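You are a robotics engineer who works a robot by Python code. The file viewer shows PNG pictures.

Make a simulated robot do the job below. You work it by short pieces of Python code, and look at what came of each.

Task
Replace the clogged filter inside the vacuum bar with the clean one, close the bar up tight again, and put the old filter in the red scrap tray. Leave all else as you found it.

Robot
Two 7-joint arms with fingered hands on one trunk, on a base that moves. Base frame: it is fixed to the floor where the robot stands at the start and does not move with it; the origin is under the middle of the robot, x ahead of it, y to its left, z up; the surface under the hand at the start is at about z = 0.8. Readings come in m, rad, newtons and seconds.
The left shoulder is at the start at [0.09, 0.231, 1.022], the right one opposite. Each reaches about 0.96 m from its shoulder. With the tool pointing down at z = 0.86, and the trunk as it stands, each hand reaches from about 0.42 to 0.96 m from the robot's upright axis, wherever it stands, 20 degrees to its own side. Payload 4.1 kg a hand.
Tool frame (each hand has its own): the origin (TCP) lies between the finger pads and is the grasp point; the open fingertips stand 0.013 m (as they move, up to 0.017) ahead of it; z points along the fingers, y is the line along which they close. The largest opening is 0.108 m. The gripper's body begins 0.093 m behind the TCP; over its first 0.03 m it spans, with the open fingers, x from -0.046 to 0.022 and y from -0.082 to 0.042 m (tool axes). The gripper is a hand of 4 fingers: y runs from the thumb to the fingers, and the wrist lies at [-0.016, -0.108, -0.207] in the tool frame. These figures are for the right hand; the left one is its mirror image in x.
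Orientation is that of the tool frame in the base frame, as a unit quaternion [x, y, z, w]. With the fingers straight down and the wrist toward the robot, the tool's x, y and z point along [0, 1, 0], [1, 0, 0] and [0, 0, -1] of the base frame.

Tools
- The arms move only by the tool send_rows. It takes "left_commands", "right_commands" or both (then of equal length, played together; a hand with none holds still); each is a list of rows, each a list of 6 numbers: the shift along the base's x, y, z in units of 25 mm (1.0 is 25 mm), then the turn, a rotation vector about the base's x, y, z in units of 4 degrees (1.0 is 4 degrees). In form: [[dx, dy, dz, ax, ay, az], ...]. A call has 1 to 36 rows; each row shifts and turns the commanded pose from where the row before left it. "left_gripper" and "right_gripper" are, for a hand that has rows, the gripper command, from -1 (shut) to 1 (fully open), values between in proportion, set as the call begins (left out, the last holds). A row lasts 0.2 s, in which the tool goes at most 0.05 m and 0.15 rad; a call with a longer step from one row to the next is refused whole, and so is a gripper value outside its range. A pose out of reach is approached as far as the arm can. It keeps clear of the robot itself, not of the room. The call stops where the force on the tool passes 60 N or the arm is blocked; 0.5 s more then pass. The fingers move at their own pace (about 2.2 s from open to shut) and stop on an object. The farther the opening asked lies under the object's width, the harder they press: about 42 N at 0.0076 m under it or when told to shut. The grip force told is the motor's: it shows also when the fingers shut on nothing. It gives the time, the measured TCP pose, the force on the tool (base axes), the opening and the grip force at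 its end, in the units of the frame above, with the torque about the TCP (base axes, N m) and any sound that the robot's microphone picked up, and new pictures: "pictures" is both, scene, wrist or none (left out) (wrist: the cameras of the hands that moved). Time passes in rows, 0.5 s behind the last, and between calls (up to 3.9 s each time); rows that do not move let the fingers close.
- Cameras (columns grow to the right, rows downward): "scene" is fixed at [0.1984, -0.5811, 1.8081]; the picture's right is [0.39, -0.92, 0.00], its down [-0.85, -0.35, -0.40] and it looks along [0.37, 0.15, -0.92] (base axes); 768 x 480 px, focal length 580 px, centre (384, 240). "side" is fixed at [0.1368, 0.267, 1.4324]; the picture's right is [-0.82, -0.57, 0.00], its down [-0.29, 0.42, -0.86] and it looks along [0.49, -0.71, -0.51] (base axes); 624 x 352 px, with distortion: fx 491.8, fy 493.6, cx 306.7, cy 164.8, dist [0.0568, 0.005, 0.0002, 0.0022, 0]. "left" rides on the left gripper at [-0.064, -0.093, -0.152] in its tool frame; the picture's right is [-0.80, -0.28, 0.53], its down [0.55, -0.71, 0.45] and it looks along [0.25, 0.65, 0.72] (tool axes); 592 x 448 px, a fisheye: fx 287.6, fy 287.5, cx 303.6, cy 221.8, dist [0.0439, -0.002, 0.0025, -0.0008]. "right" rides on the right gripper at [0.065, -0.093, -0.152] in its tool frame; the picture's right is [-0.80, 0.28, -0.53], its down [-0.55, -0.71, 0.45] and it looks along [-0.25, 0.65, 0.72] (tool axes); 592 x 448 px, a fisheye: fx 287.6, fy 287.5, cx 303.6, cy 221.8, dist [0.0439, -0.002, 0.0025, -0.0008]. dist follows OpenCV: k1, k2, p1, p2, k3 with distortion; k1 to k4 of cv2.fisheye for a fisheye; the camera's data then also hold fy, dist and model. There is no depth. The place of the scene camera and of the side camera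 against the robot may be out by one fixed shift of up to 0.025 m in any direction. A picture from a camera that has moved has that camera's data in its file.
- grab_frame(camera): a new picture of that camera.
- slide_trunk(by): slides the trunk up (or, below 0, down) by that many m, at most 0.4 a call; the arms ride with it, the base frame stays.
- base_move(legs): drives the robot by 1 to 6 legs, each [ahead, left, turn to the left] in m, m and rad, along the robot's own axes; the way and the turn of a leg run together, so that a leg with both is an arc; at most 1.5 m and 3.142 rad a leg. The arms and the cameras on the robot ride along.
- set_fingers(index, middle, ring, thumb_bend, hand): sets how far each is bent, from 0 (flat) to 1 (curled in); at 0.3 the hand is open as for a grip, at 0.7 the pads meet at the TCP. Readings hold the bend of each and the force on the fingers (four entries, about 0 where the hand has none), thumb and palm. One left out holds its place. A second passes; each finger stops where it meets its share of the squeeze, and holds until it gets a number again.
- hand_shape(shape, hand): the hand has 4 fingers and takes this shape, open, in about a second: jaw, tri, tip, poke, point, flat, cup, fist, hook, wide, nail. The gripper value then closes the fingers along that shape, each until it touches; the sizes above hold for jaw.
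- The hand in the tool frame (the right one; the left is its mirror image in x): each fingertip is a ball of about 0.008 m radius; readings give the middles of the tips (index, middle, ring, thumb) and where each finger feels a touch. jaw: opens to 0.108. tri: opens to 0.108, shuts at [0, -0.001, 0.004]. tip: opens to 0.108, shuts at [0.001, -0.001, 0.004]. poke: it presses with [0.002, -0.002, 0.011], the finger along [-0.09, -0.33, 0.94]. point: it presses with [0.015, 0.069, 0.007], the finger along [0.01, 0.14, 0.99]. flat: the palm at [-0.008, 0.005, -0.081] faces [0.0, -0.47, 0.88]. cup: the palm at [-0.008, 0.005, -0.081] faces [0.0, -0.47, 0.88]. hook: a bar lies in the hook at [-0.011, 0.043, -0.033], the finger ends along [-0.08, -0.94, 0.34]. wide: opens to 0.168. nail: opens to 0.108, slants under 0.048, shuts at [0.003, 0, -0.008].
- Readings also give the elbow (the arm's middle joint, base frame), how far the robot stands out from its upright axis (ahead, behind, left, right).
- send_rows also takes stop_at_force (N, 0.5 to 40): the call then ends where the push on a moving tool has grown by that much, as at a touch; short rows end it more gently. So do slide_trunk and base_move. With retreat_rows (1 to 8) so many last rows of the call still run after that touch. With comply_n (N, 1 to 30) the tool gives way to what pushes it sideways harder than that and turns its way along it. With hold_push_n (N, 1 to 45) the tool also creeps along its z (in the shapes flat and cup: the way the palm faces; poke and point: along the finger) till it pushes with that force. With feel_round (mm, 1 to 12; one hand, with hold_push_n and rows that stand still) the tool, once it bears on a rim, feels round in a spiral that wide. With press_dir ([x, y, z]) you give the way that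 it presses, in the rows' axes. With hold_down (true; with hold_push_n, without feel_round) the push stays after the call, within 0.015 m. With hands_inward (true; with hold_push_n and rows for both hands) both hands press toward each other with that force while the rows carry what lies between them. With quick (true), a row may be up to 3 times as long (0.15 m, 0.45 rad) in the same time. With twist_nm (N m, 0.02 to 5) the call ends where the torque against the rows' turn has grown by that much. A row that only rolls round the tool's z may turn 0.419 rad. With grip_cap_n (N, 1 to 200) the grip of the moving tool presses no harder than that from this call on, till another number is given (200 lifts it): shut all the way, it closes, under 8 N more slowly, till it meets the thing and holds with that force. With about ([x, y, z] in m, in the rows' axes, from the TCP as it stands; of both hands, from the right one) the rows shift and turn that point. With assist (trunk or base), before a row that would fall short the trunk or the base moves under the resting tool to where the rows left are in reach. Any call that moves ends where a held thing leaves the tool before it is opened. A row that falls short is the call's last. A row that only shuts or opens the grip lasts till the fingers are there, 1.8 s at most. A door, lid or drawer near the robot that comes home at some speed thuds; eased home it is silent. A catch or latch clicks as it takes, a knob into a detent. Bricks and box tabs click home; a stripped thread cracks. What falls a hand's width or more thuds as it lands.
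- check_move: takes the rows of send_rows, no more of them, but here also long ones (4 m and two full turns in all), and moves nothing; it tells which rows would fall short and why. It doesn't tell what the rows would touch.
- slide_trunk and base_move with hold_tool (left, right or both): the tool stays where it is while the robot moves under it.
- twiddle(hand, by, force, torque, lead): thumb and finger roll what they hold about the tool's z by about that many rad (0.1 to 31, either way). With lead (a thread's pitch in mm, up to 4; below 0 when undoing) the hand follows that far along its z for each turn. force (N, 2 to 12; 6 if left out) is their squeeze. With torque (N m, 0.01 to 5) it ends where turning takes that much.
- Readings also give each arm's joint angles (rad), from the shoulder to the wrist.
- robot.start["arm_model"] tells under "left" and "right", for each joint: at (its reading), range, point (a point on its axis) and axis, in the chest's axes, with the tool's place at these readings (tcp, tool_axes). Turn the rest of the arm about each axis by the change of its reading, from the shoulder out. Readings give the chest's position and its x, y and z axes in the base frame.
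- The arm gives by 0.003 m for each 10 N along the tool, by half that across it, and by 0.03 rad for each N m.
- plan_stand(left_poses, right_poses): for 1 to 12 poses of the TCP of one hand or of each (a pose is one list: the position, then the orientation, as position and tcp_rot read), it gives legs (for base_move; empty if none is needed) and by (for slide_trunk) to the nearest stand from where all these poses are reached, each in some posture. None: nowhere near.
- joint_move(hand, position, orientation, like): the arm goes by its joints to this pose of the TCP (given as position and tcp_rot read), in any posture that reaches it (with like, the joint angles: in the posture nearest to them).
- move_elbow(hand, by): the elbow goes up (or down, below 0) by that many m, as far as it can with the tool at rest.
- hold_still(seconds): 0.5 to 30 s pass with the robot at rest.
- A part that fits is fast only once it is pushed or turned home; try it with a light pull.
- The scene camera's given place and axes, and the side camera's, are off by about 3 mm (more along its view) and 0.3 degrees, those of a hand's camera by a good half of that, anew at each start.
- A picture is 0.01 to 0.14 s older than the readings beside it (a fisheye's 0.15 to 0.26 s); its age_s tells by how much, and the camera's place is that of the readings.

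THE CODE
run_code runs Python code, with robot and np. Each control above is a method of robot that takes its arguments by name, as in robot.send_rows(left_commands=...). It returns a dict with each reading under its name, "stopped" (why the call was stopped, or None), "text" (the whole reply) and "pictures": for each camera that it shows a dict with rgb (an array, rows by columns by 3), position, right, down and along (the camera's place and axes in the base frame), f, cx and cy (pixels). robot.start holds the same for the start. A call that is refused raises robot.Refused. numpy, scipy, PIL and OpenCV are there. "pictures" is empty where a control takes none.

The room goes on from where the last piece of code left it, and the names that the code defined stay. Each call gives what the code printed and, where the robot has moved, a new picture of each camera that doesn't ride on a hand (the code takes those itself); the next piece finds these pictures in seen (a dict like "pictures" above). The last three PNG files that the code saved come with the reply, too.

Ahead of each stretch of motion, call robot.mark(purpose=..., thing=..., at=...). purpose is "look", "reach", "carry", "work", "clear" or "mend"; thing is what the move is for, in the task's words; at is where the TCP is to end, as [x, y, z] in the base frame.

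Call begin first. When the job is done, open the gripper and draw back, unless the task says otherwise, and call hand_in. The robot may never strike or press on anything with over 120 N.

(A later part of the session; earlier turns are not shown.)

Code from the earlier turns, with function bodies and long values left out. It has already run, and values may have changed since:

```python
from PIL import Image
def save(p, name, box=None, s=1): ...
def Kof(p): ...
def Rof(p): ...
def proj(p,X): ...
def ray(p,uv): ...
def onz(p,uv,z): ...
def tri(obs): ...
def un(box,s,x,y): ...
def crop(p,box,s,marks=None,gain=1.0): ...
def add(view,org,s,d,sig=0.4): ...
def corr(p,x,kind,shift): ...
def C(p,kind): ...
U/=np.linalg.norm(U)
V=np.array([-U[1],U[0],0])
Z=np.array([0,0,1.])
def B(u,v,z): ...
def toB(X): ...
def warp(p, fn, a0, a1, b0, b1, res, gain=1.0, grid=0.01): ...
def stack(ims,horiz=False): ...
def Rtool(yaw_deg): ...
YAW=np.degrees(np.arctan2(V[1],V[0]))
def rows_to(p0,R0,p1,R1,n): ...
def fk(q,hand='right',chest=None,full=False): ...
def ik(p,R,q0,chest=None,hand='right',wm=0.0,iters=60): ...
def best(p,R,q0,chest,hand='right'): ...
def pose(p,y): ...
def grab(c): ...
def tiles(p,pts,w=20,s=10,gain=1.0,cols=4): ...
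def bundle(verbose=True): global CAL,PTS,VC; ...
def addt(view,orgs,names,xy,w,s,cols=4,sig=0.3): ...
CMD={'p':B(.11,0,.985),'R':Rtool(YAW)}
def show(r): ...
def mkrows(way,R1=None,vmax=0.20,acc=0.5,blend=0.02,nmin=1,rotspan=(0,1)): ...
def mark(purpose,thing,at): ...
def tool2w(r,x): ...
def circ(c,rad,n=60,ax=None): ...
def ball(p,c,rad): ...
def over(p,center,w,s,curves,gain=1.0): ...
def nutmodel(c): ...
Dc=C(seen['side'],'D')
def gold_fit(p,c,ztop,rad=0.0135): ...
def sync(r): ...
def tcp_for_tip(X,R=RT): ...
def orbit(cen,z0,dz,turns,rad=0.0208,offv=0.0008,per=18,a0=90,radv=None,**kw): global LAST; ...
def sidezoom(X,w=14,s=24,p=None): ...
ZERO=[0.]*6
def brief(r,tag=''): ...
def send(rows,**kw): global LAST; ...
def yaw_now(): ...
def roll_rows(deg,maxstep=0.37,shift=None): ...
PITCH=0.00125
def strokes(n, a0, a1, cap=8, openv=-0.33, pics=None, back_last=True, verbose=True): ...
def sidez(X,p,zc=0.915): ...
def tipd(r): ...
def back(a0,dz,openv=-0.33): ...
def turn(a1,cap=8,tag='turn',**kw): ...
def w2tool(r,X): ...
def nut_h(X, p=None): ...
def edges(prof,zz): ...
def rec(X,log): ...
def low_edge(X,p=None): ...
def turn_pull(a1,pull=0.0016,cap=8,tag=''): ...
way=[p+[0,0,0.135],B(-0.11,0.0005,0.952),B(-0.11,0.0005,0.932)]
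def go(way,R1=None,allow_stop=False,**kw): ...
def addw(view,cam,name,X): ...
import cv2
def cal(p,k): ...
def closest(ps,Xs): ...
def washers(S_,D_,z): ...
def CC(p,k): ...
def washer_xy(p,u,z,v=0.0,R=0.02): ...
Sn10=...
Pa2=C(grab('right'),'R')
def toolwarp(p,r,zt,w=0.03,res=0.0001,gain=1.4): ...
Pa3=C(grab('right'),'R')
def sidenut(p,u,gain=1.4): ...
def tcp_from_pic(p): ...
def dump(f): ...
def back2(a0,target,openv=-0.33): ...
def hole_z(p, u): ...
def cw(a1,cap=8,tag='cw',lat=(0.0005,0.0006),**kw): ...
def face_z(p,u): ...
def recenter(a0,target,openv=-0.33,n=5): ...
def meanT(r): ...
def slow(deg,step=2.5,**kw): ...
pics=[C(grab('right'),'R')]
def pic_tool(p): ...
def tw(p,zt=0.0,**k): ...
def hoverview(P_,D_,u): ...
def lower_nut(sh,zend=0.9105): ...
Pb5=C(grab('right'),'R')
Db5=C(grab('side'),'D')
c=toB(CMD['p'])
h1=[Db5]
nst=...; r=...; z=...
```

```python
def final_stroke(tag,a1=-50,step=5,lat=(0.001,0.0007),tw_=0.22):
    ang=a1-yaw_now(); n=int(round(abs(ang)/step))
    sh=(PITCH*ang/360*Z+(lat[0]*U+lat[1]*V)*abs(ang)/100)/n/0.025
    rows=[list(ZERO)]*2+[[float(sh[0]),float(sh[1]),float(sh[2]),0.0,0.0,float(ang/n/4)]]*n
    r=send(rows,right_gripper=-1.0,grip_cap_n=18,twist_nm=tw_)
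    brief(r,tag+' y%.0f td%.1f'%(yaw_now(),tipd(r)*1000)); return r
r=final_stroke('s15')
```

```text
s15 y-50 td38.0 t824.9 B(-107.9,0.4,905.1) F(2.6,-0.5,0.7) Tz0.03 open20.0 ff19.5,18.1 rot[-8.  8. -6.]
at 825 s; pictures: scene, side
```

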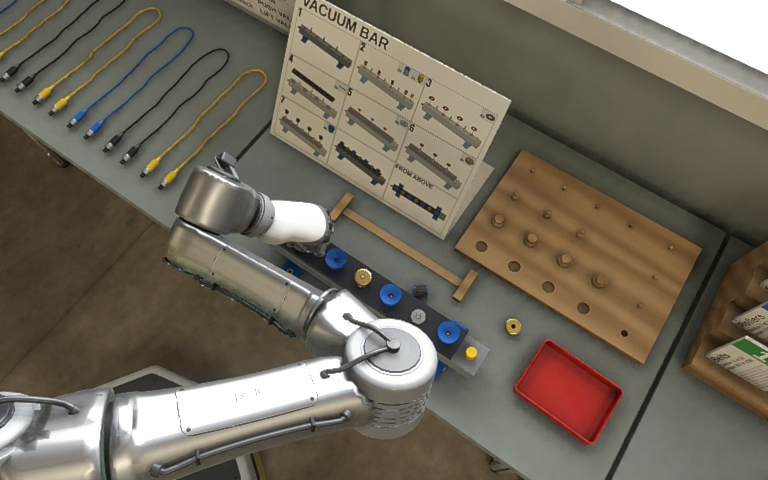

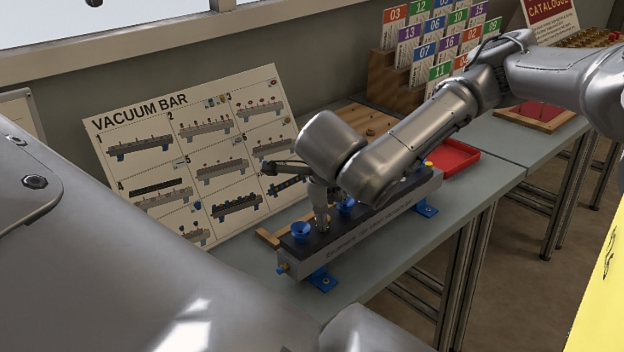

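```python
r=back2(50,B(-0.1093,-0.0003,0.9053))
Dk=C(grab('side'),'D'); h1.append(Dk); print('   face',round(face_z(Dk,-0.11),1))
r=final_stroke('s16')
print(r['right_wrist_torque'],r['right_touch'],[l for l in r['text'].split('\n') if 'sound' in l or 'hear' in l])
Pk=C(grab('right'),'R'); tw(Pk,-0.002).save('a.png')
```

```text
face 897.2
s16 y-50 td35.9 t834.2 B(-107.6,1.5,905.5) F(0.7,0.7,0.8) Tz0.18 open21.3 ff18.0,16.9 rot[-7.  2.  3.] 
[-0.04, -0.03, 0.18] [[0.0, 0.012, 0.004], None, None, [0.0002, -0.014, 0.003]] []
at 834 s; pictures: scene, side, a.png
```

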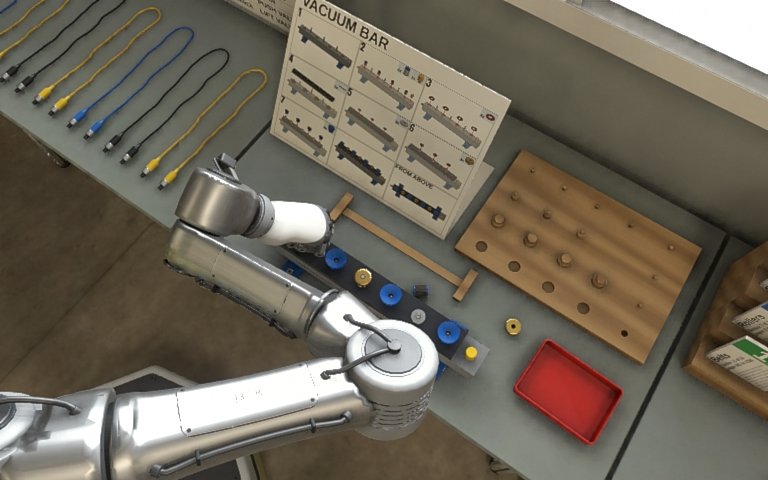

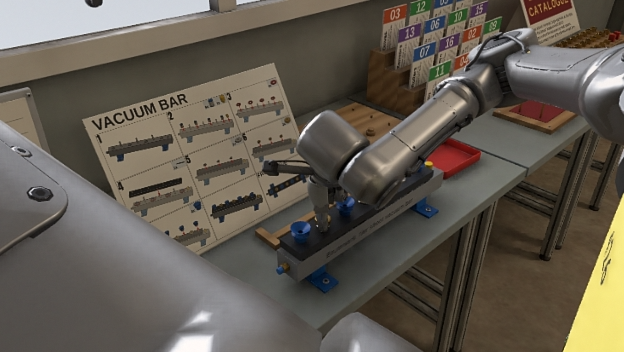

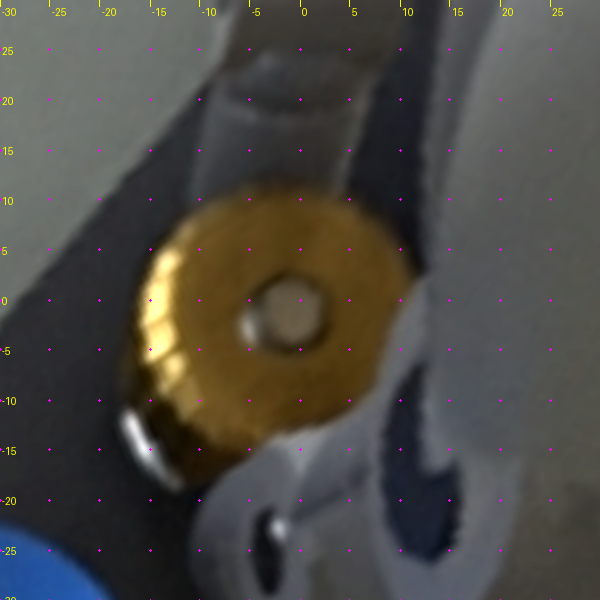

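```python
print(r["right joints allow a turn about the tool's z of"], r['right_joint angles'])
rows=[[0,0,0,0,0,-0.75]]*4
ck=robot.check_move(right_commands=rows); print(ck['text'][:600])
```

```text
[0.524, -1.92] [0.873, 1.1, -1.293, 2.323, 0.702, -1.932, 2.452]
every row is in reach
right fingertips at the last pose, as now bent (base frame): [[0.525, -0.328, 0.902], [0.511, -0.311, 0.969], [0.494, -0.315, 0.977], [0.513, -0.293, 0.903]]
at 834 s; pictures: scene, side
```

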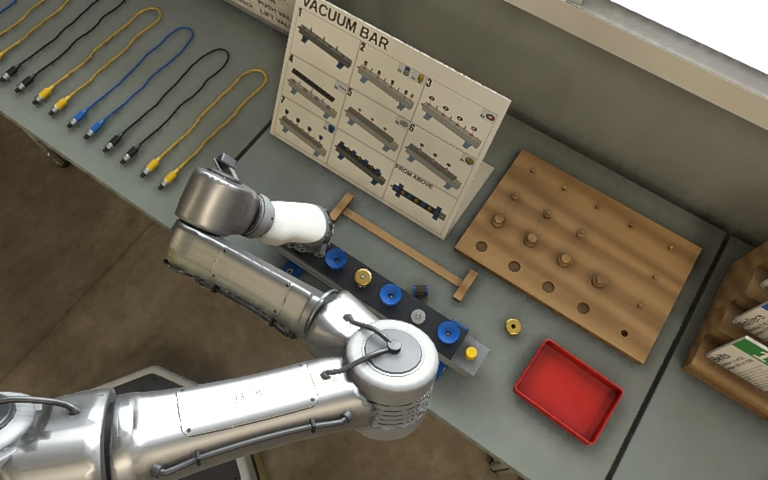

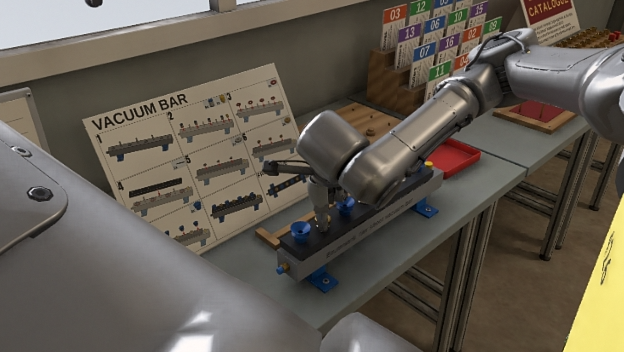

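```python
r=send([[0,0,0,0,0,-0.6]]*5+[list(ZERO)],twist_nm=0.14); brief(r,'y%.0f td%.1f'%(yaw_now(),tipd(r)*1000))
print(r['right_wrist_torque'],r['right_touch'],[l for l in r['text'].split('\n') if 'sound' in l or 'hear' in l])
```

```text
y-62 td35.9 t835.9 B(-106.6,0.1,904.7) F(4.3,-4.2,0.2) Tz0.08 open21.4 ff16.3,16.6 rot[-8. 13. -0.] 
[0.0, -0.01, 0.08] [[0.0005, 0.0139, 0.0038], None, None, [0.0007, -0.0144, 0.0032]] []
at 836 s; pictures: scene, side
```

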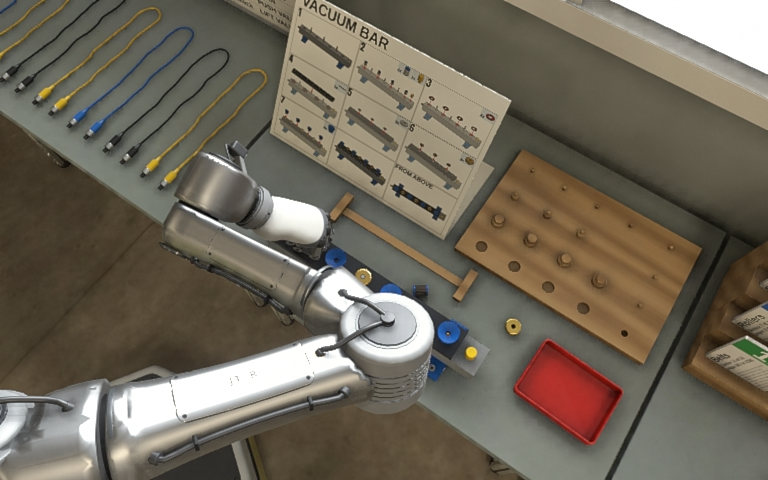

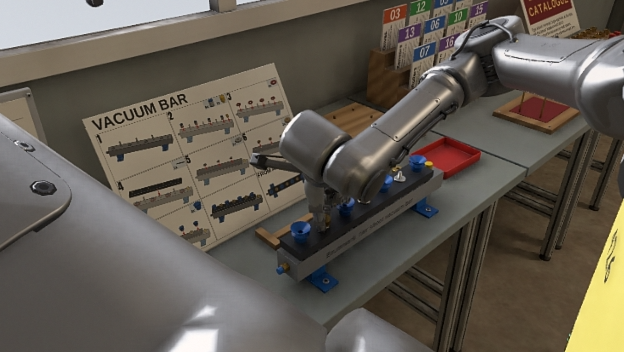

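```python
print('\n'.join(l for l in r['text'].split('\n') if not l.startswith('left')))
Pk2=C(grab('right'),'R'); Dk=C(grab('side'),'D')
stack([tw(Pk,-0.002),tw(Pk2,-0.002),sidenut(Dk,-0.11)],True).save('a.png')
stack([crop(Pk,(200,180,400,380),4,gain=1.5),crop(Pk2,(200,180,400,380),4,gain=1.5)],True).save('b.png')
crop(Dk,(280,170,380,260),9,gain=1.5).save('c.png')
```

```text
t: 835.9
right_position: [0.5187, -0.3119, 0.9047]
right_tcp_rot: [0.99, 0.142, -0.007, 0.003]
right_force: [-5.0, -3.4, 0.2]
right_wrist_torque: [0.0, -0.01, 0.08]
right_opening: 0.0214
right_finger_force: 17.9
right_shape: tip
right_bend: [0.62, 1.0, 1.0, 0.61]
right_finger forces: [16.3, 0.0, 0.0, 0.0, 16.6, 0.0]
right_fingertips: [[0.0006, 0.0165, 0.0042], [-0.0093, -0.0032, -0.0636], [-0.0269, -0.0041, -0.0708], [-0.001, -0.0193, 0.0027]]
right_touch: [[0.0005, 0.0139, 0.0038], -, -, [0.0007, -0.0144, 0.0032]]
right_joint angles: [0.976, 1.073, -1.363, 2.279, 0.885, -1.97, 2.69]
right_elbow: [0.3399, -0.5175, 1.1728]
right joints allow a turn about the tool's z of: [0.349, -2.269]
trunk travel left (down, up): [-0.753, 0.187]
robot x, y, heading: [-0.0012, 0.0036, -0.003]
stands out: [0.755, 0.289, 0.354, 0.592]
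chest position: [0.0042, -0.0017, 1.247]
chest axes: [[1.0, -0.0002, -0.0036], [0.0002, 1.0, 0.0016], [0.0036, -0.0016, 1.0]]
at 836 s; pictures: a.png, b.png, c.png
```

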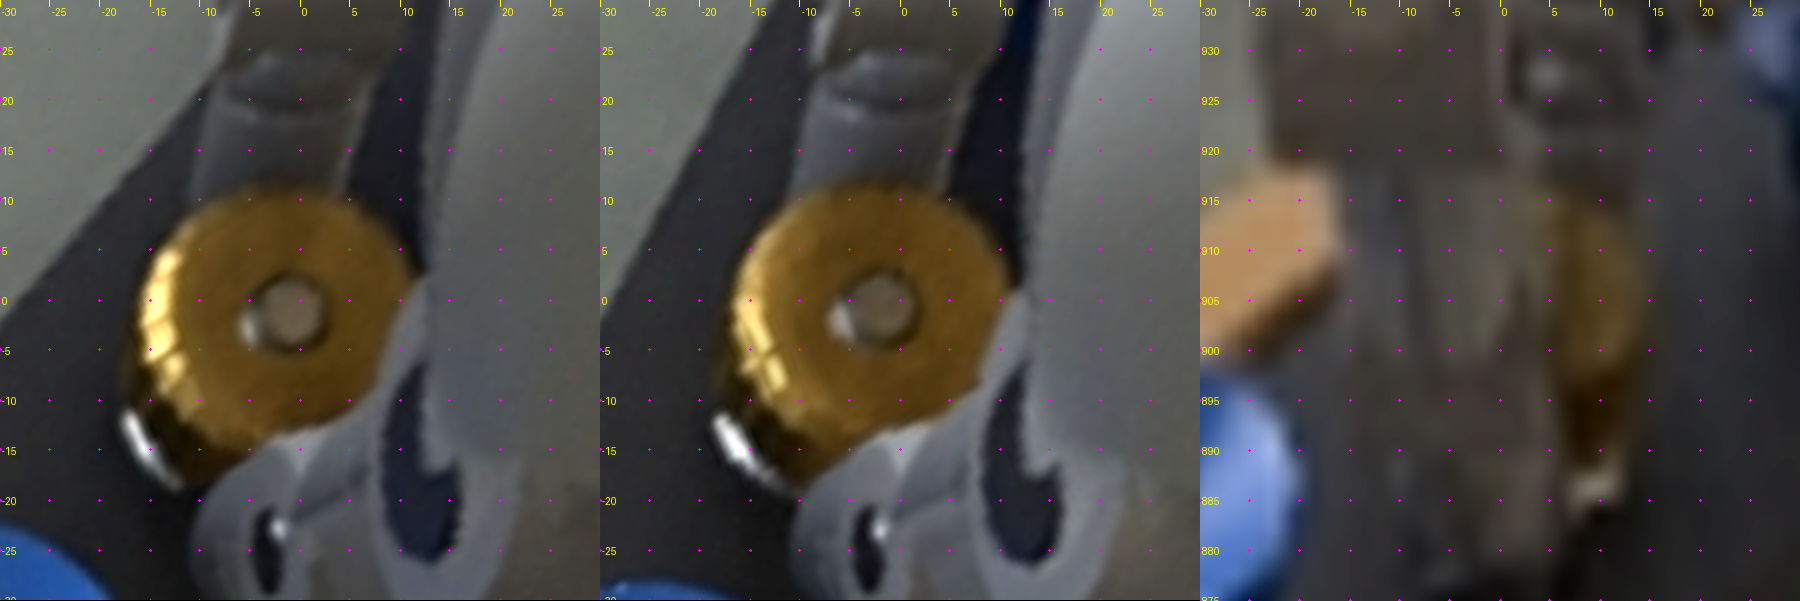

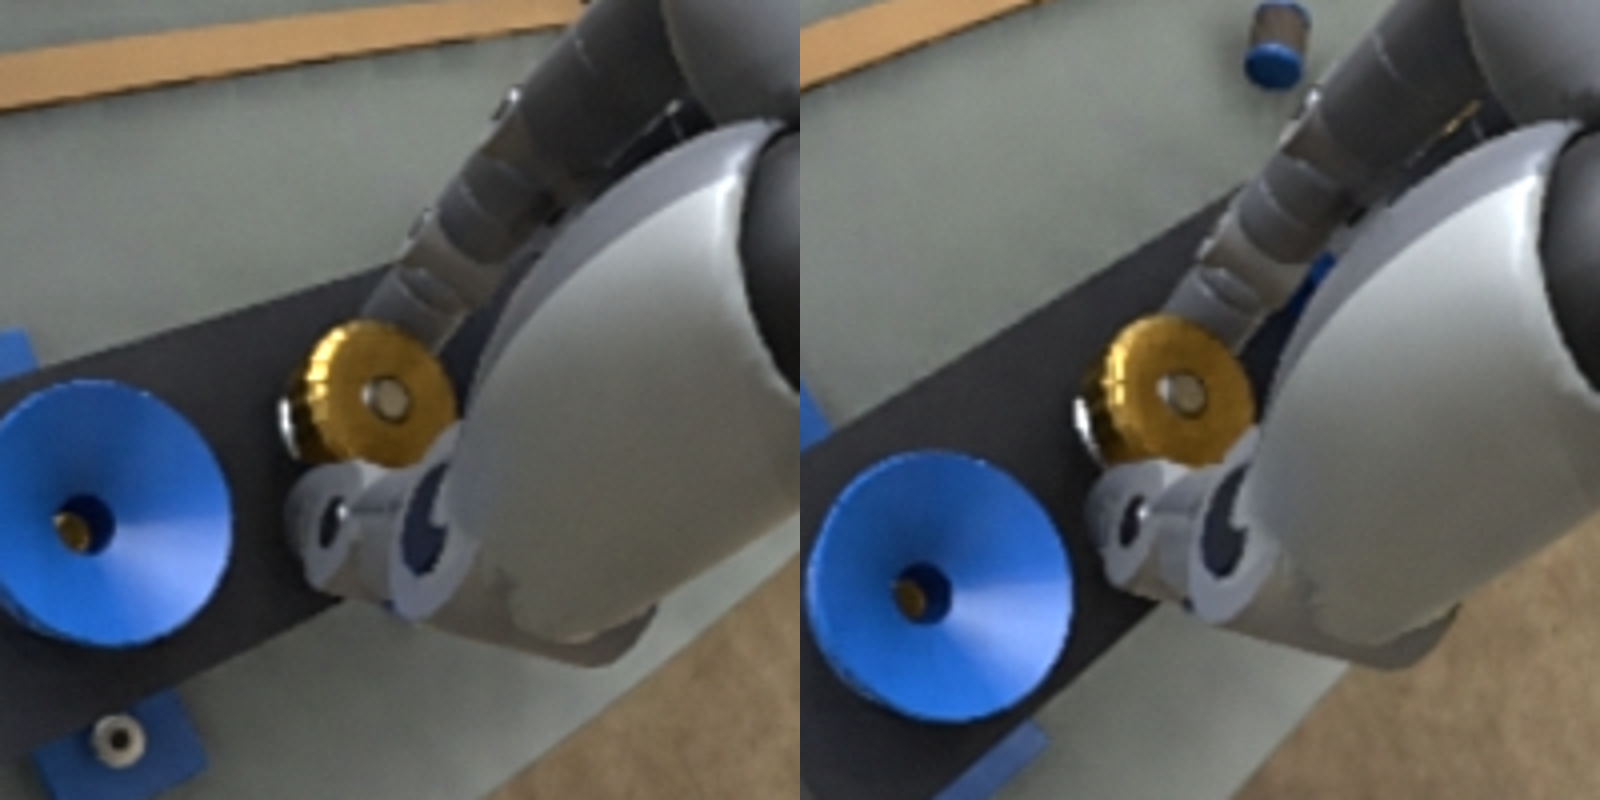

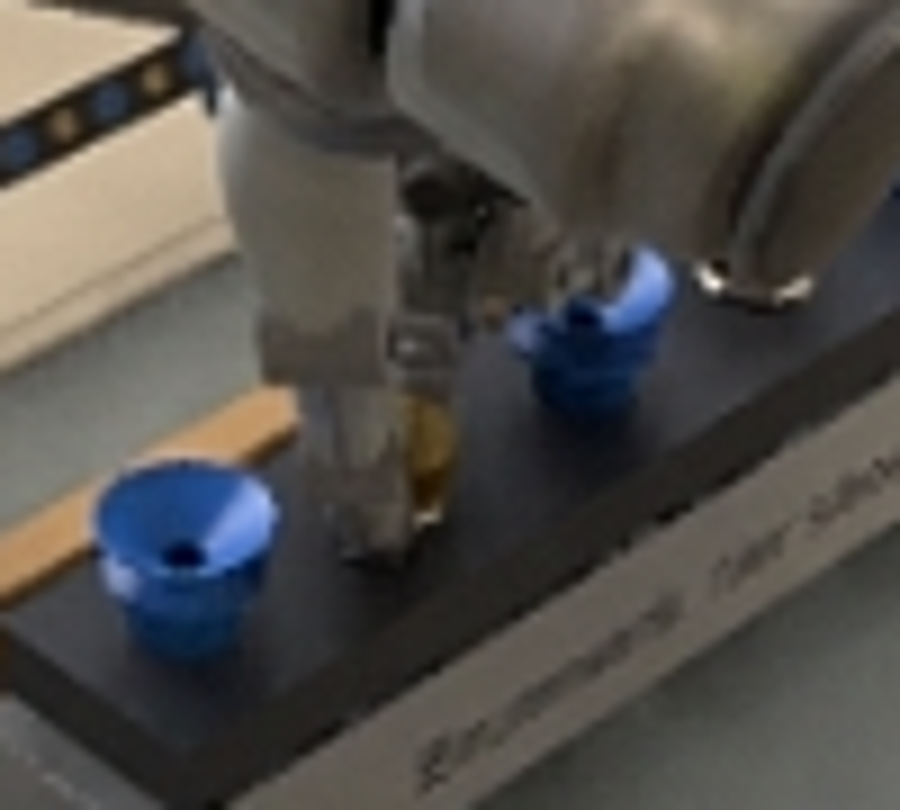

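```python
from scipy.ndimage import gaussian_filter, map_coordinates
def nut_center(p,u,z=0.9075):
    res=0.0001; R=0.02
    im=np.array(warp(p,lambda a,b:B(a,b,z),u-R,u+R+1e-6,-R,R+1e-6,res,grid=1)).astype(float)
    sat=(im[...,0]-im[...,2])/(im.sum(2)+20)
    n=sat.shape[0]; yy,xx=np.mgrid[:n,:sat.shape[1]]
    k=gaussian_filter(sat,18); k[np.hypot(xx-n/2,yy-n/2)>55]=9
    y,x=np.unravel_index(np.argmin(k),k.shape)
    return u-R+x*res, R-y*res
def polar(p,u,z=0.9075,a0=100,a1=300,gain=1.0):
    cu,cv=nut_center(p,u,z)
    th=np.radians(np.arange(a0,a1,0.125)); rr=np.arange(0.0105,0.0175,0.00007)
    T,Rr=np.meshgrid(th,rr)
    X=B(0,0,z)+ (cu+Rr*np.cos(T)).reshape(-1,1)*U+(cv+Rr*np.sin(T)).reshape(-1,1)*V
    uv=proj(p,X).astype(np.float32).reshape(*T.shape,2)
    im=cv2.remap(p['rgb'],uv[...,0],uv[...,1],cv2.INTER_CUBIC).astype(float)
    im=255*(np.clip(im,0,255)/255)**0.6
    im[:6,::80]=[255,0,255]
    return Image.fromarray(im.astype(np.uint8))
stack([polar(p,0) for p in pics]+[polar(Pk,-0.11),polar(Pk2,-0.11)],False).save('a.png')
```

```text
at 836 s; pictures: a.png
```

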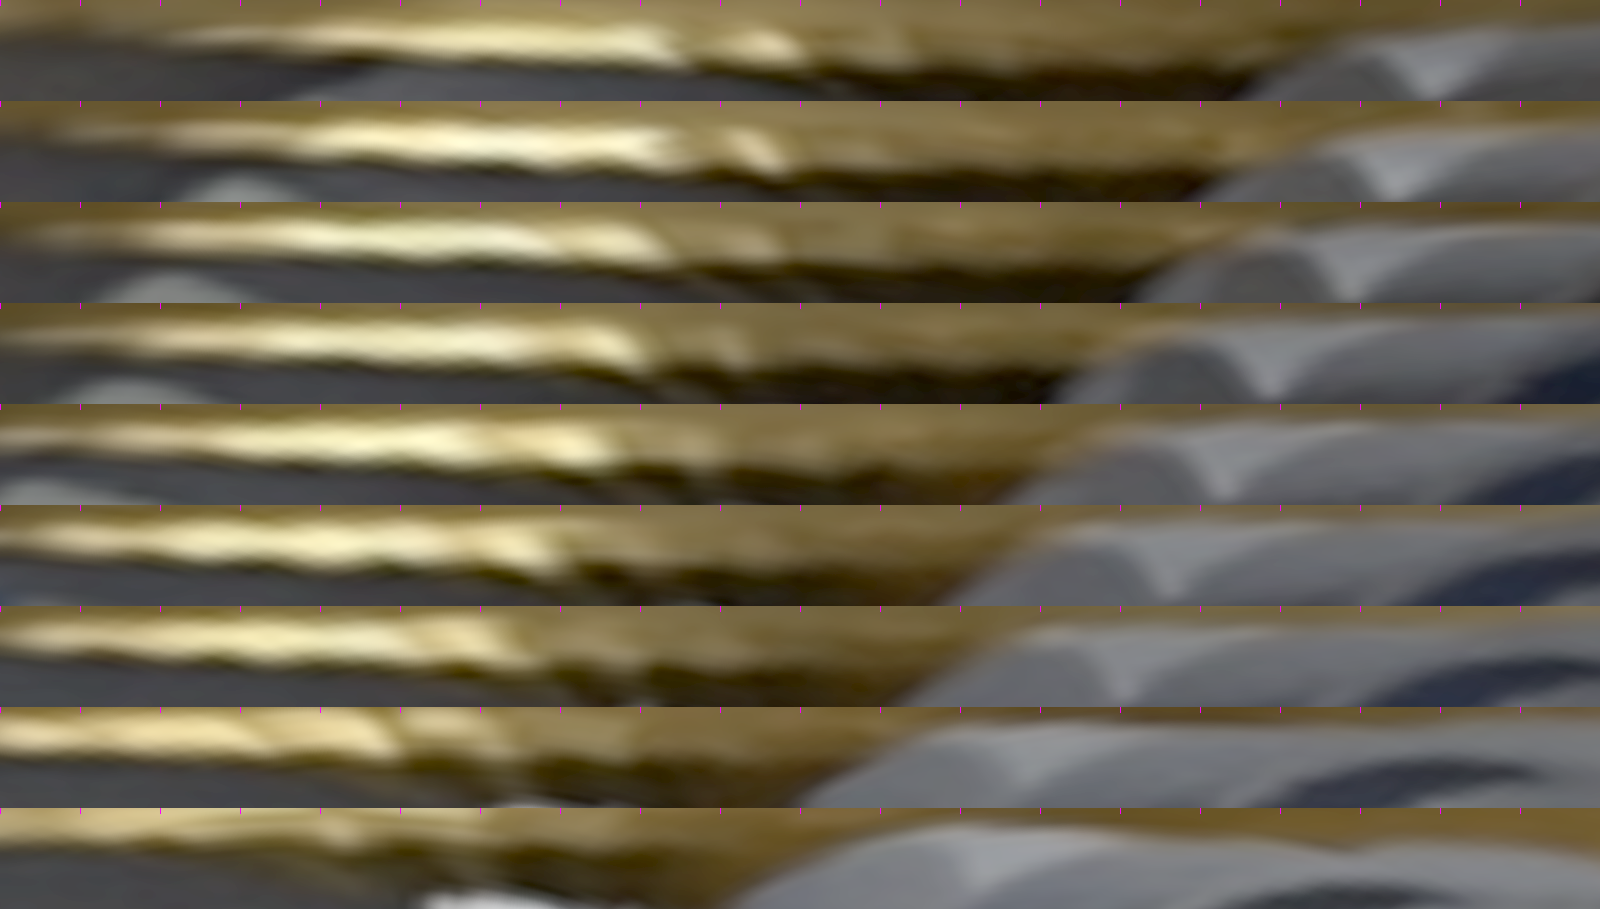

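```python
r=back2(25,B(-0.1097,-0.0003,0.9055),openv=-0.42); brief(r,'back')
Pk3=C(grab('right'),'R'); Dk=C(grab('side'),'D'); print(face_z(Dk,-0.11),face_z(Dk,0))
stack([tw(Pk3,-0.002),sidenut(Dk,-0.11),sidenut(h1[-1],-0.11)],True).save('a.png')
```

```text
back t838.7 B(-109.7,0.4,906.1) F(-0.1,-0.4,-0.1) Tz0.02 open33.2 ff0.0,0.1 rot[-15.  -6.  -5.] 
897.3 897.2
at 839 s; pictures: scene, side, a.png
```

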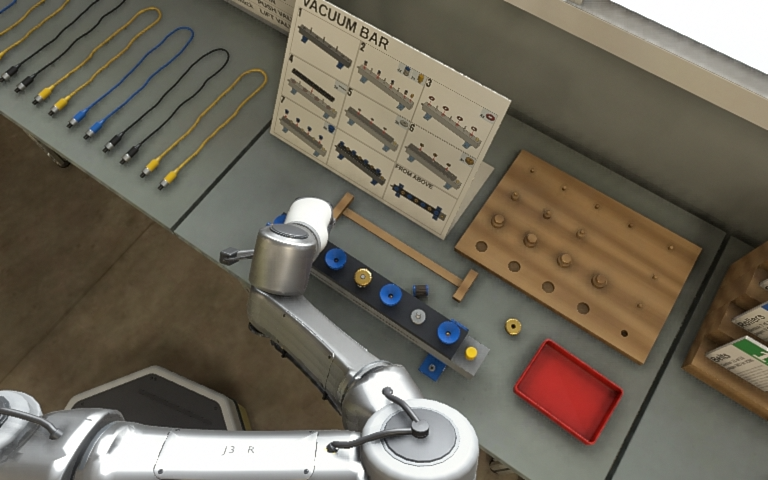

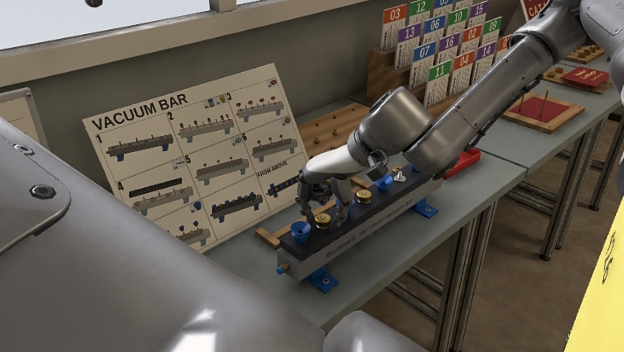

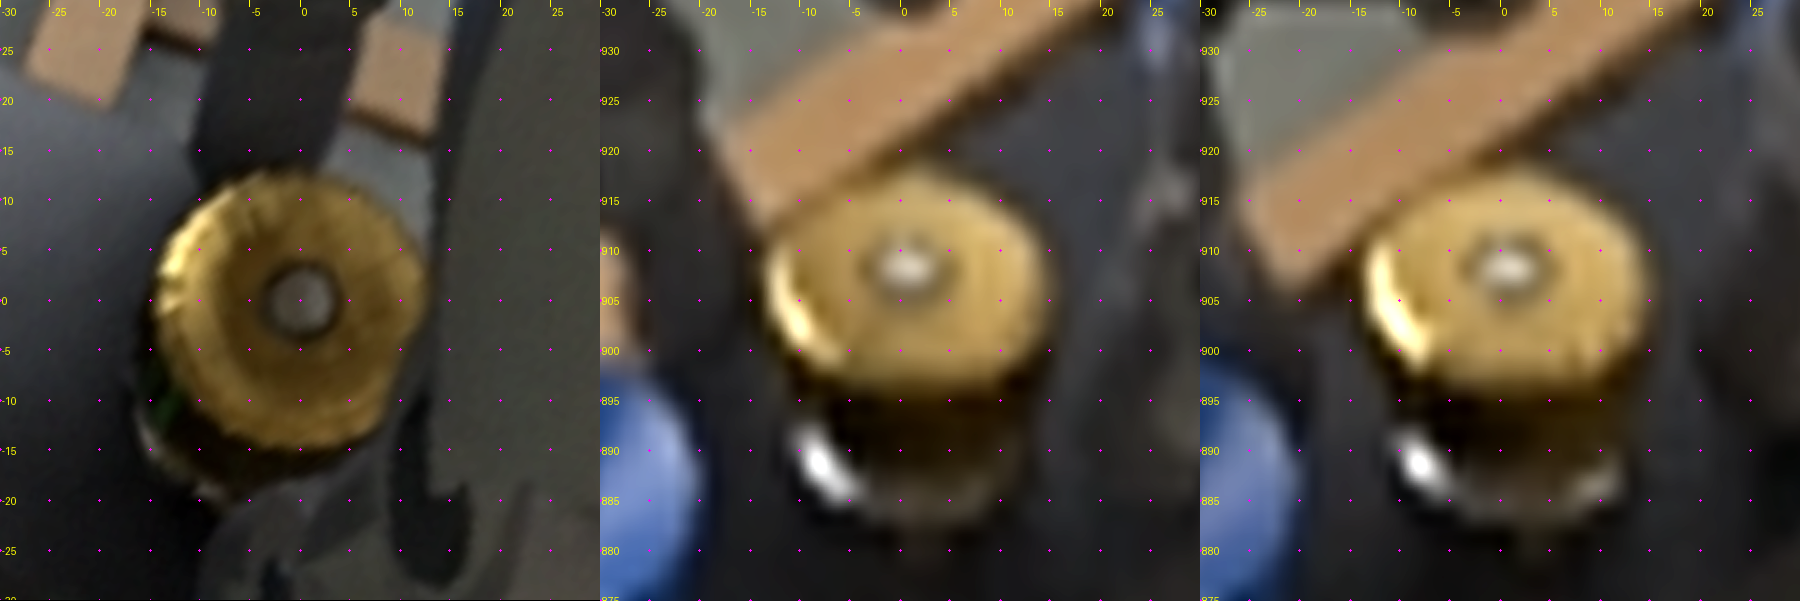

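```python
r=send([ZERO]*2,right_gripper=-1.0,grip_cap_n=24); brief(r,'grip')
pics1=[C(grab('right'),'R')]; rs1=[r]
for i in range(8):
    r=slow(-6,step=2,twist_nm=0.2); brief(r,'y%.0f td%.1f'%(yaw_now(),tipd(r)*1000)); print('    ',r['right_touch'][0],r['right_touch'][3],r['right_wrist_torque'])
    pics1.append(C(grab('right'),'R')); rs1.append(r)
    if r['stopped'] or abs(meanT(r))>0.25 or np.linalg.norm(r['right_force'])>9: break
stack([polar(p,-0.11) for p in [Pk3]+pics1],False).save('a.png')
```

```text
grip t840.2 B(-110.0,0.4,905.8) F(-0.2,-0.2,-0.5) Tz-0.11 open24.6 ff20.8,21.0 rot[-7. -2. -5.] 
y19 td37.4 t842.1 B(-110.0,0.7,906.4) F(-0.6,-0.2,-2.4) Tz0.04 open23.7 ff20.4,20.2 rot[-7. -2.  1.] 
     [-0.0002, 0.0142, 0.0029] [-0.0017, -0.0128, 0.0021] [0.04, 0.01, 0.04]
y13 td37.4 t843.2 B(-109.4,0.8,906.4) F(0.1,2.1,-0.4) Tz0.10 open23.7 ff21.3,19.5 rot[-10.  -2.   5.] 
     [0.0003, 0.0147, 0.0026] [-0.0007, -0.0123, 0.003] [-0.02, -0.02, 0.1]
y7 td37.3 t844.3 B(-108.2,0.8,906.8) F(2.8,0.7,0.4) Tz0.07 open24.2 ff20.4,20.9 rot[-8.  0.  6.] 
     [0.0017, 0.0135, 0.0036] [0.0002, -0.0128, 0.0016] [0.01, -0.04, 0.07]
y1 td36.9 t845.4 B(-107.4,0.7,906.5) F(4.3,-0.1,0.5) Tz0.18 open24.4 ff21.0,22.3 rot[-8.  1.  2.] 
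     [0.0033, 0.013, 0.0044] [0.0011, -0.0125, 0.0009] [-0.01, -0.09, 0.18]
y-5 td36.3 t846.5 B(-110.5,-0.2,906.1) F(-4.6,0.3,0.1) Tz0.06 open24.0 ff19.1,17.2 rot[-9. -4. -0.] 
     [0.0018, 0.0139, 0.004] [-0.0017, -0.0134, 0.0025] [-0.03, 0.0, 0.06]
y-11 td35.6 t848.0 B(-112.4,0.3,906.4) F(-9.3,1.4,0.5) Tz0.19 open24.1 ff24.4,20.8 rot[-5. -3.  8.] 
     [0.0002, 0.0144, 0.0048] [-0.0014, -0.012, 0.0019] [0.04, -0.05, 0.19]
at 848 s; pictures: scene, side, a.png
```

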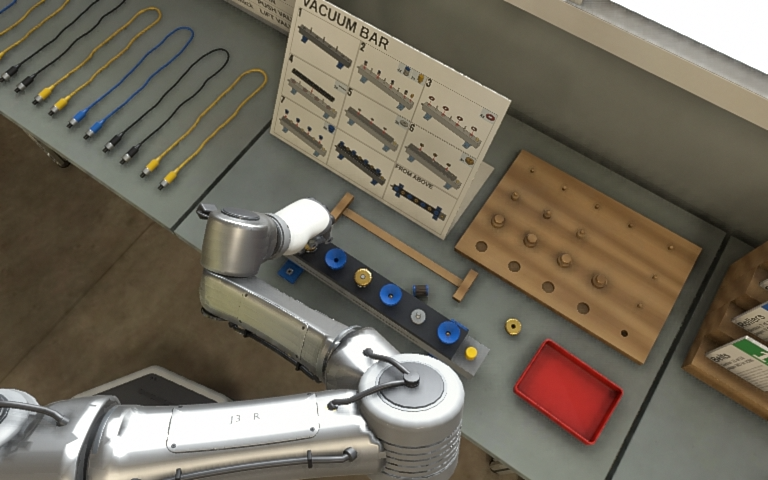

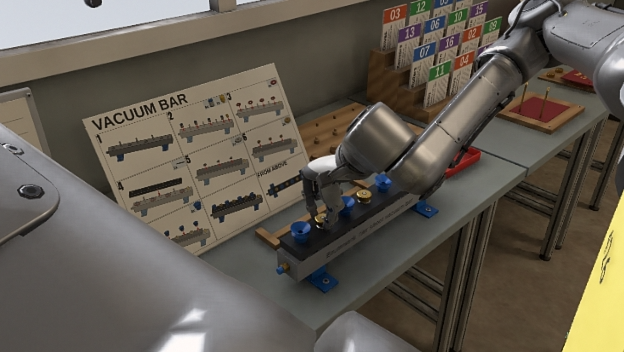

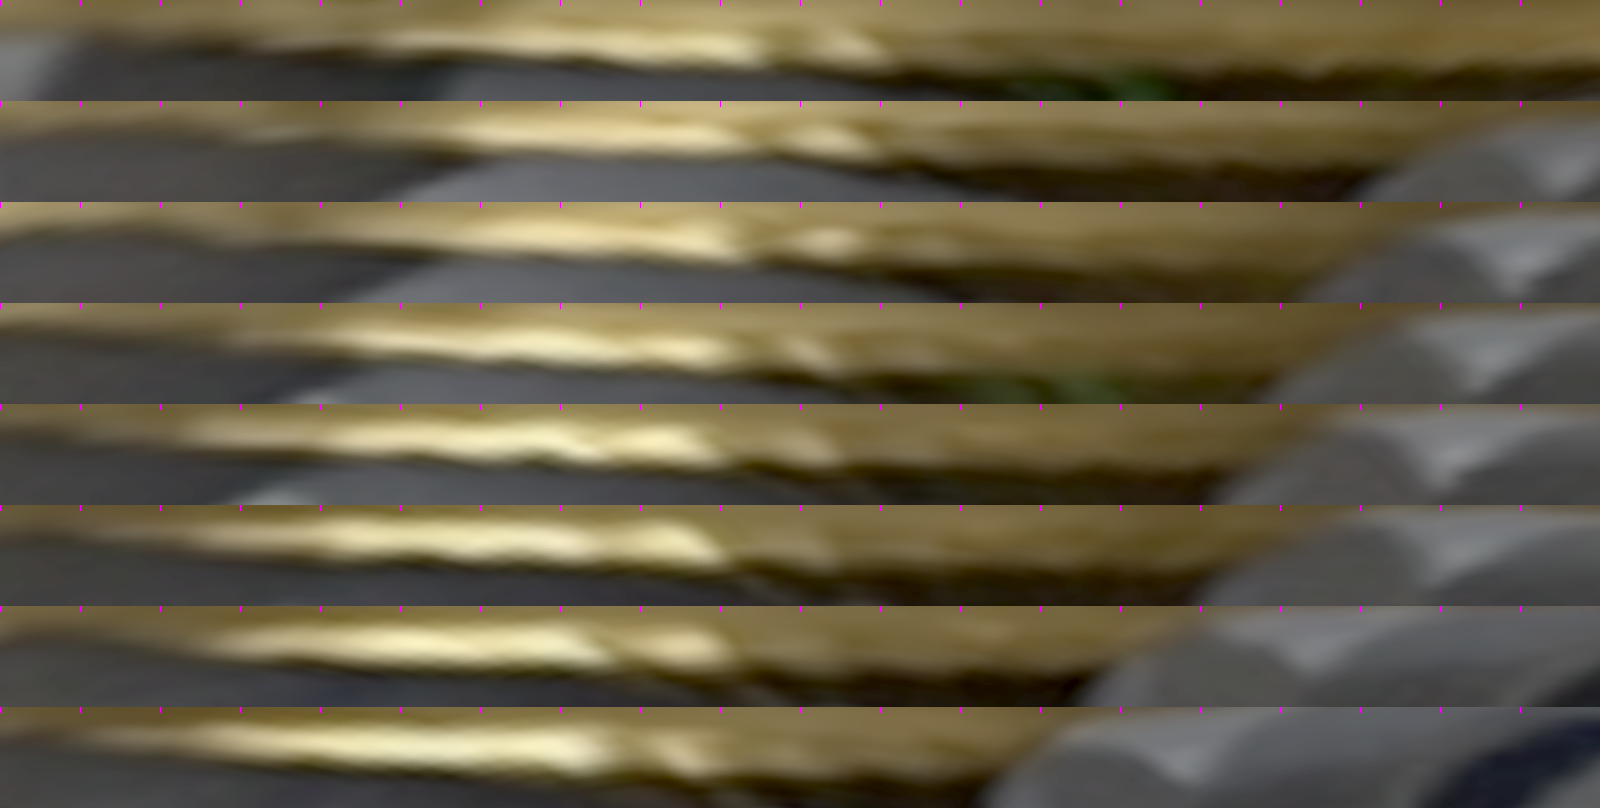

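```python
mark('clear','thumb nut',B(-0.1097,0.0,0.953))
r=send([ZERO],right_gripper=-0.3,grip_cap_n=8); brief(r,'open')
if not r['stopped']:
    mark('reach','thumb nut',B(0.2494,0.0995,0.813))
    p0=CMD['p'].copy()
    r=go([p0+0.049*Z,B(0.19,0.075,0.956),B(0.2494,0.0985,0.91),B(0.2494,0.0985,0.845)],R1=Rtool(YAW+20),grip=-0.25,vmax=0.22,blend=0.025,rotspan=(0.1,0.8))
    Pc=C(grab('right'),'R'); Dc_=C(grab('side'),'D'); Sc_=C(grab('scene'),'S')
    ims=[warp(p,lambda a,b:B(a,b,0.8135),0.2494-0.025,0.2494+0.025,0.0995-0.025,0.0995+0.025,0.0001,grid=0.005,gain=1.3) for p in (Pc,Sn10)]
    stack(ims+[sidenut(Dc_,-0.11),sidenut(Dc_,0)],True).save('a.png')
    print(face_z(Dc_,-0.11),face_z(Dc_,0),toB(pic_tool(Pc)['right_position']))
```

```text
open t850.7 B(-113.1,0.2,906.9) F(-0.2,0.4,0.2) Tz0.00 open36.4 ff0.0,0.0 rot[-2. -4. 16.] 
t 854.6 stop None | pos [ 0.5429 -0.6831  0.8464] B [0.2521 0.0989 0.8464] | cmdB [0.2494 0.0985 0.845 ] | F [0.1, -0.5, 0.7] T [0.02, -0.01, 0.0] | open 0.0412 grip 0.1 [0.1, 0.0, 0.1, 0.0, 0.0, 0.0]
   q [0.826, 1.59, -1.473, 1.438, 2.197, -0.286, -0.531] tips [-0.0002, 0.0276, 0.0035] [-0.0017, -0.0279, 0.0035] rotErr [-6.9 -1.9 -2.6]
   >> right joints allow a turn about the tool's z of: [0.0, -1.047]
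897.0 897.1 [0.2511 0.0993 0.8459]
at 855 s; pictures: scene, side
```

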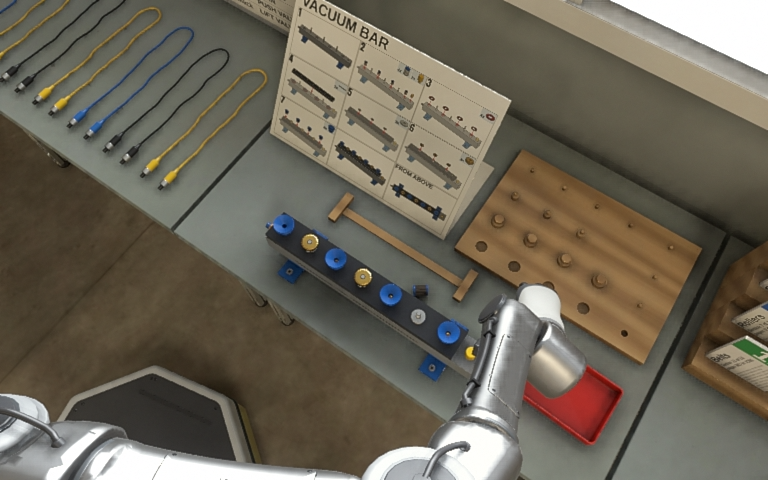

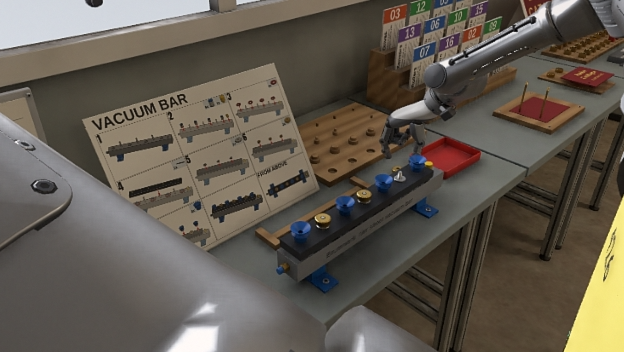

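```python
stack(ims,True).save('a.png')
```

```text
at 855 s; pictures: a.png
```

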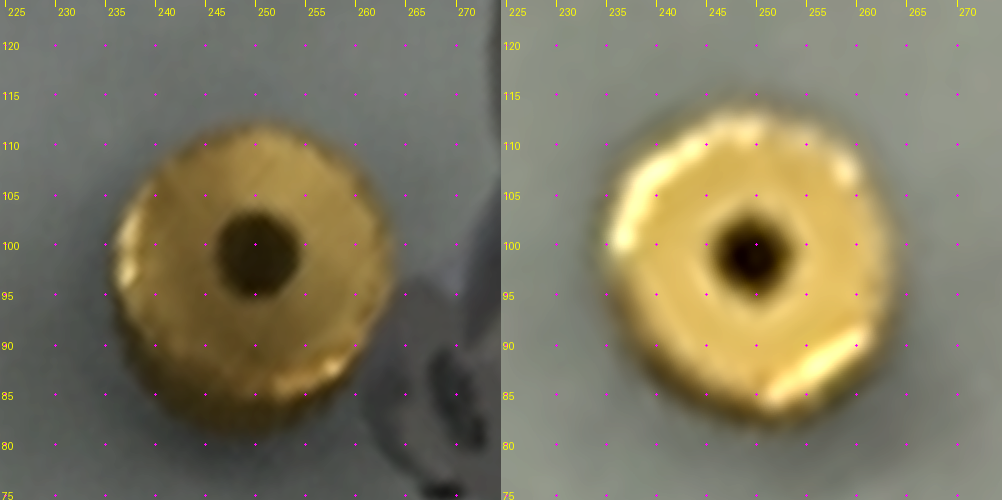

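```python
c=toB(CMD['p']); t=(c[0]-0.0008,c[1]-0.0003)
r=go([B(t[0],t[1],0.828),B(t[0],t[1],0.8125)],vmax=0.05,blend=0.003,stop_at_force=4,allow_stop=True)
Pc2_=C(grab('right'),'R')
stack([tw(Pc2_),tw(Pa2)],True).save('a.png')
```

```text
t 856.5 stop None | pos [ 0.5453 -0.6821  0.8137] B [0.2506 0.101  0.8137] | cmdB [0.2486 0.0982 0.8125] | F [-0.8, 0.7, 1.1] T [0.02, -0.01, -0.02] | open 0.0412 grip 0.1 [0.0, 0.1, 0.1, 0.0, 0.4, 0.0]
   q [0.747, 1.525, -1.412, 1.37, 2.225, -0.276, -0.592] tips [-0.0002, 0.0276, 0.0035] [-0.0017, -0.0279, 0.0035] rotErr [-6.9 -1.9 -2.6]
   >> right_touch: [-, -, -, [0.0013, -0.0321, 0.0129]]
   >> right joints allow a turn about the tool's z of: [0.0, -0.873]
at 856 s; pictures: scene, side, a.png
```

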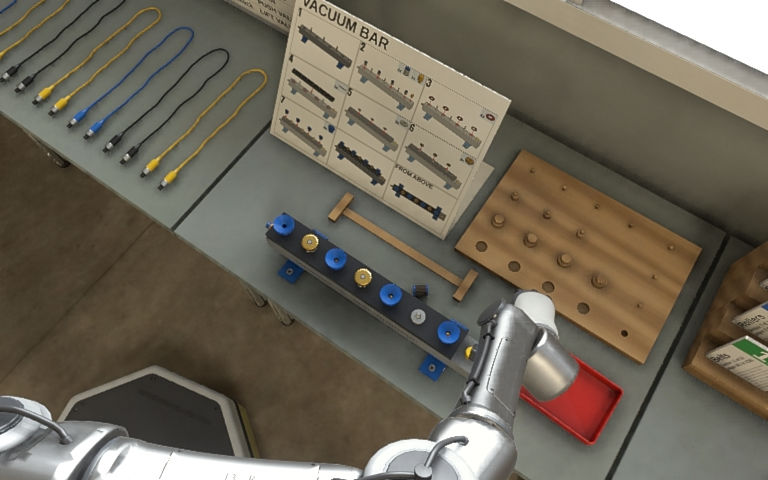

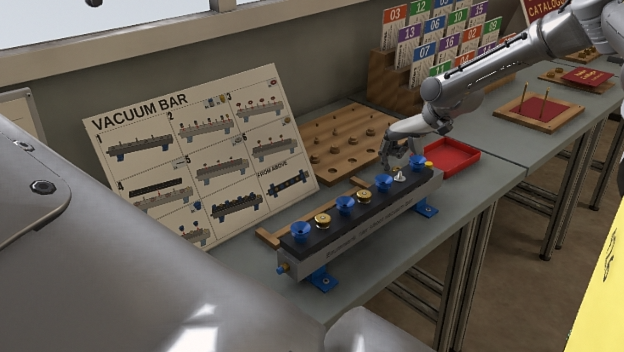

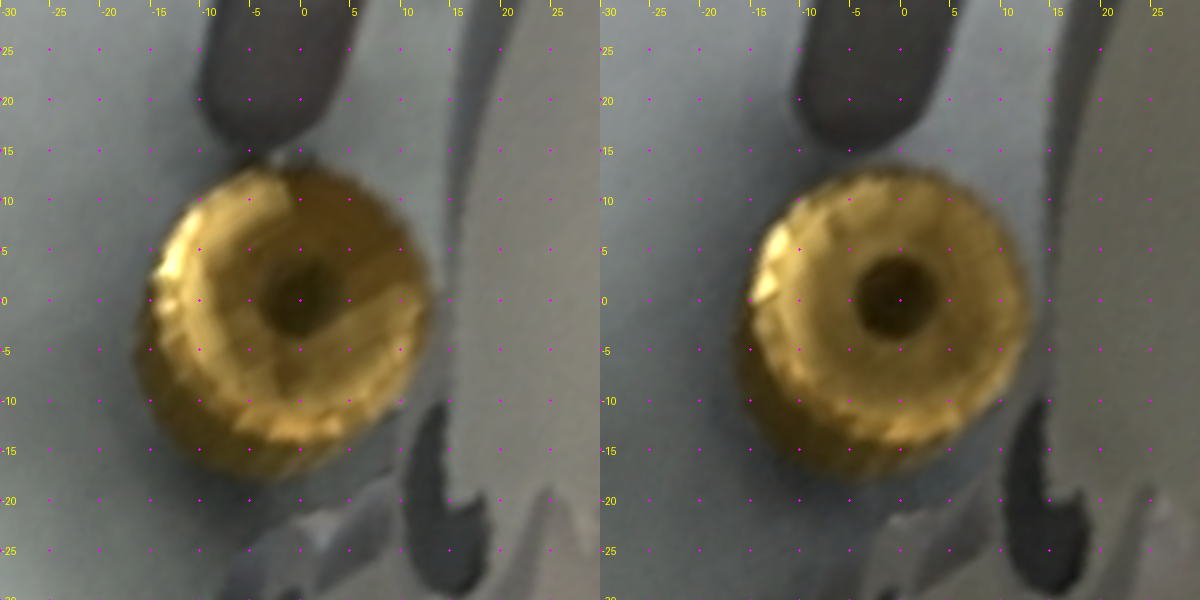

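```python
r=send([ZERO]*2,right_gripper=-1,grip_cap_n=8); brief(r,'grip'); print(tipd(r),r['right_touch'])
Pc3_=C(grab('right'),'R')
assert 0.036<tipd(r)<0.041
p0=CMD['p'].copy()
way=[p0+0.125*Z,B(0.20,0.065,0.954),B(0.1108,-0.0012,0.954),B(0.1108,-0.0012,0.927)]
kw=dict(R1=Rtool(YAW+50),vmax=0.2,acc=0.4,blend=0.025,rotspan=(0.15,0.9))
rows=mkrows(way,**kw)
rows=rows[0] if isinstance(rows,tuple) else rows
ck=robot.check_move(right_commands=rows); print(ck['text'][:300])
if ck['text'].startswith('every row'):
    mark('carry','thumb nut',B(0.1108,-0.001,0.913))
    r=go(way,tail=1,**kw); brief(r,'hover')
    Pc4=C(grab('right'),'R'); Dc4=C(grab('side'),'D')
    hoverview(Pc4,Dc4,0.11).save('a.png')
    stack([tw(Pc3_),tw(Pc4)],True).save('b.png')
```

```text
grip t857.4 B(250.9,101.3,813.9) F(-0.3,-0.4,1.7) Tz0.00 open27.0 ff1.5,1.0 rot[-10.  -2.  -3.] 
0.041643246751424175 [[0.0028, 0.0208, 0.0108], None, None, [0.0009, -0.0183, 0.0084]]
Traceback (most recent call last):
  File "code131", line 3, in <module>
    assert 0.036<tipd(r)<0.041
           ^^^^^^^^^^^^^^^^^^^
AssertionError
at 857 s; pictures: scene, side
```

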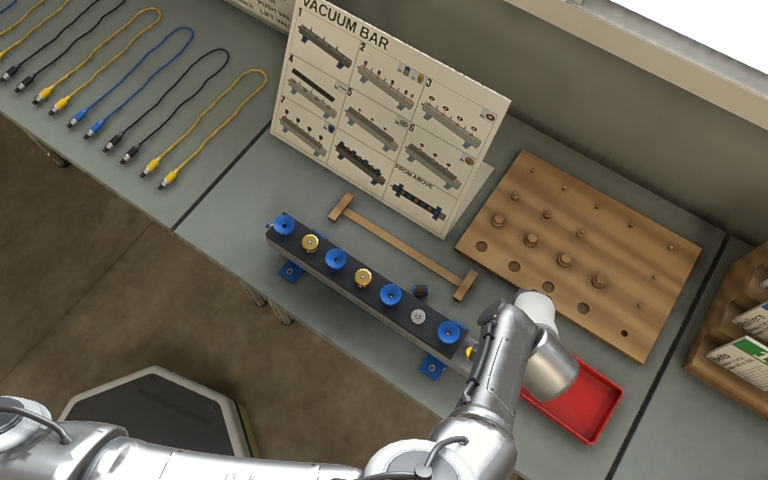

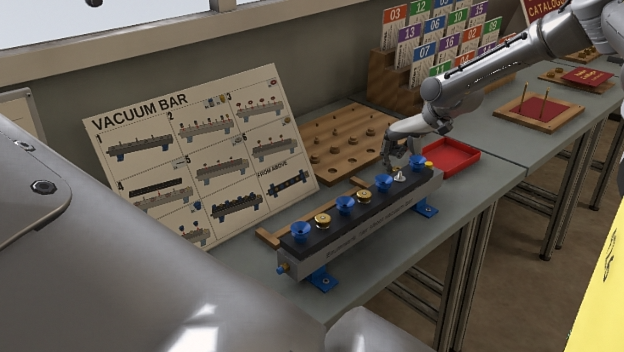

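```python
r=send([[0,0,0.02,0,0,0]]+[ZERO]*3); brief(r,'grip'); print(tipd(r),r['right_touch'])
Pc3_=C(grab('right'),'R')
stack([tw(Pc3_),tw(Pa3)],True).save('b.png')
```

```text
grip t858.7 B(250.7,99.6,813.0) F(0.2,0.0,0.6) Tz0.01 open25.1 ff8.3,7.1 rot[-8. -3. -3.] 
0.03955363447270048 [[0.001, 0.0148, 0.0048], None, None, [-0.0017, -0.0135, 0.0024]]
at 859 s; pictures: scene, side, b.png
```

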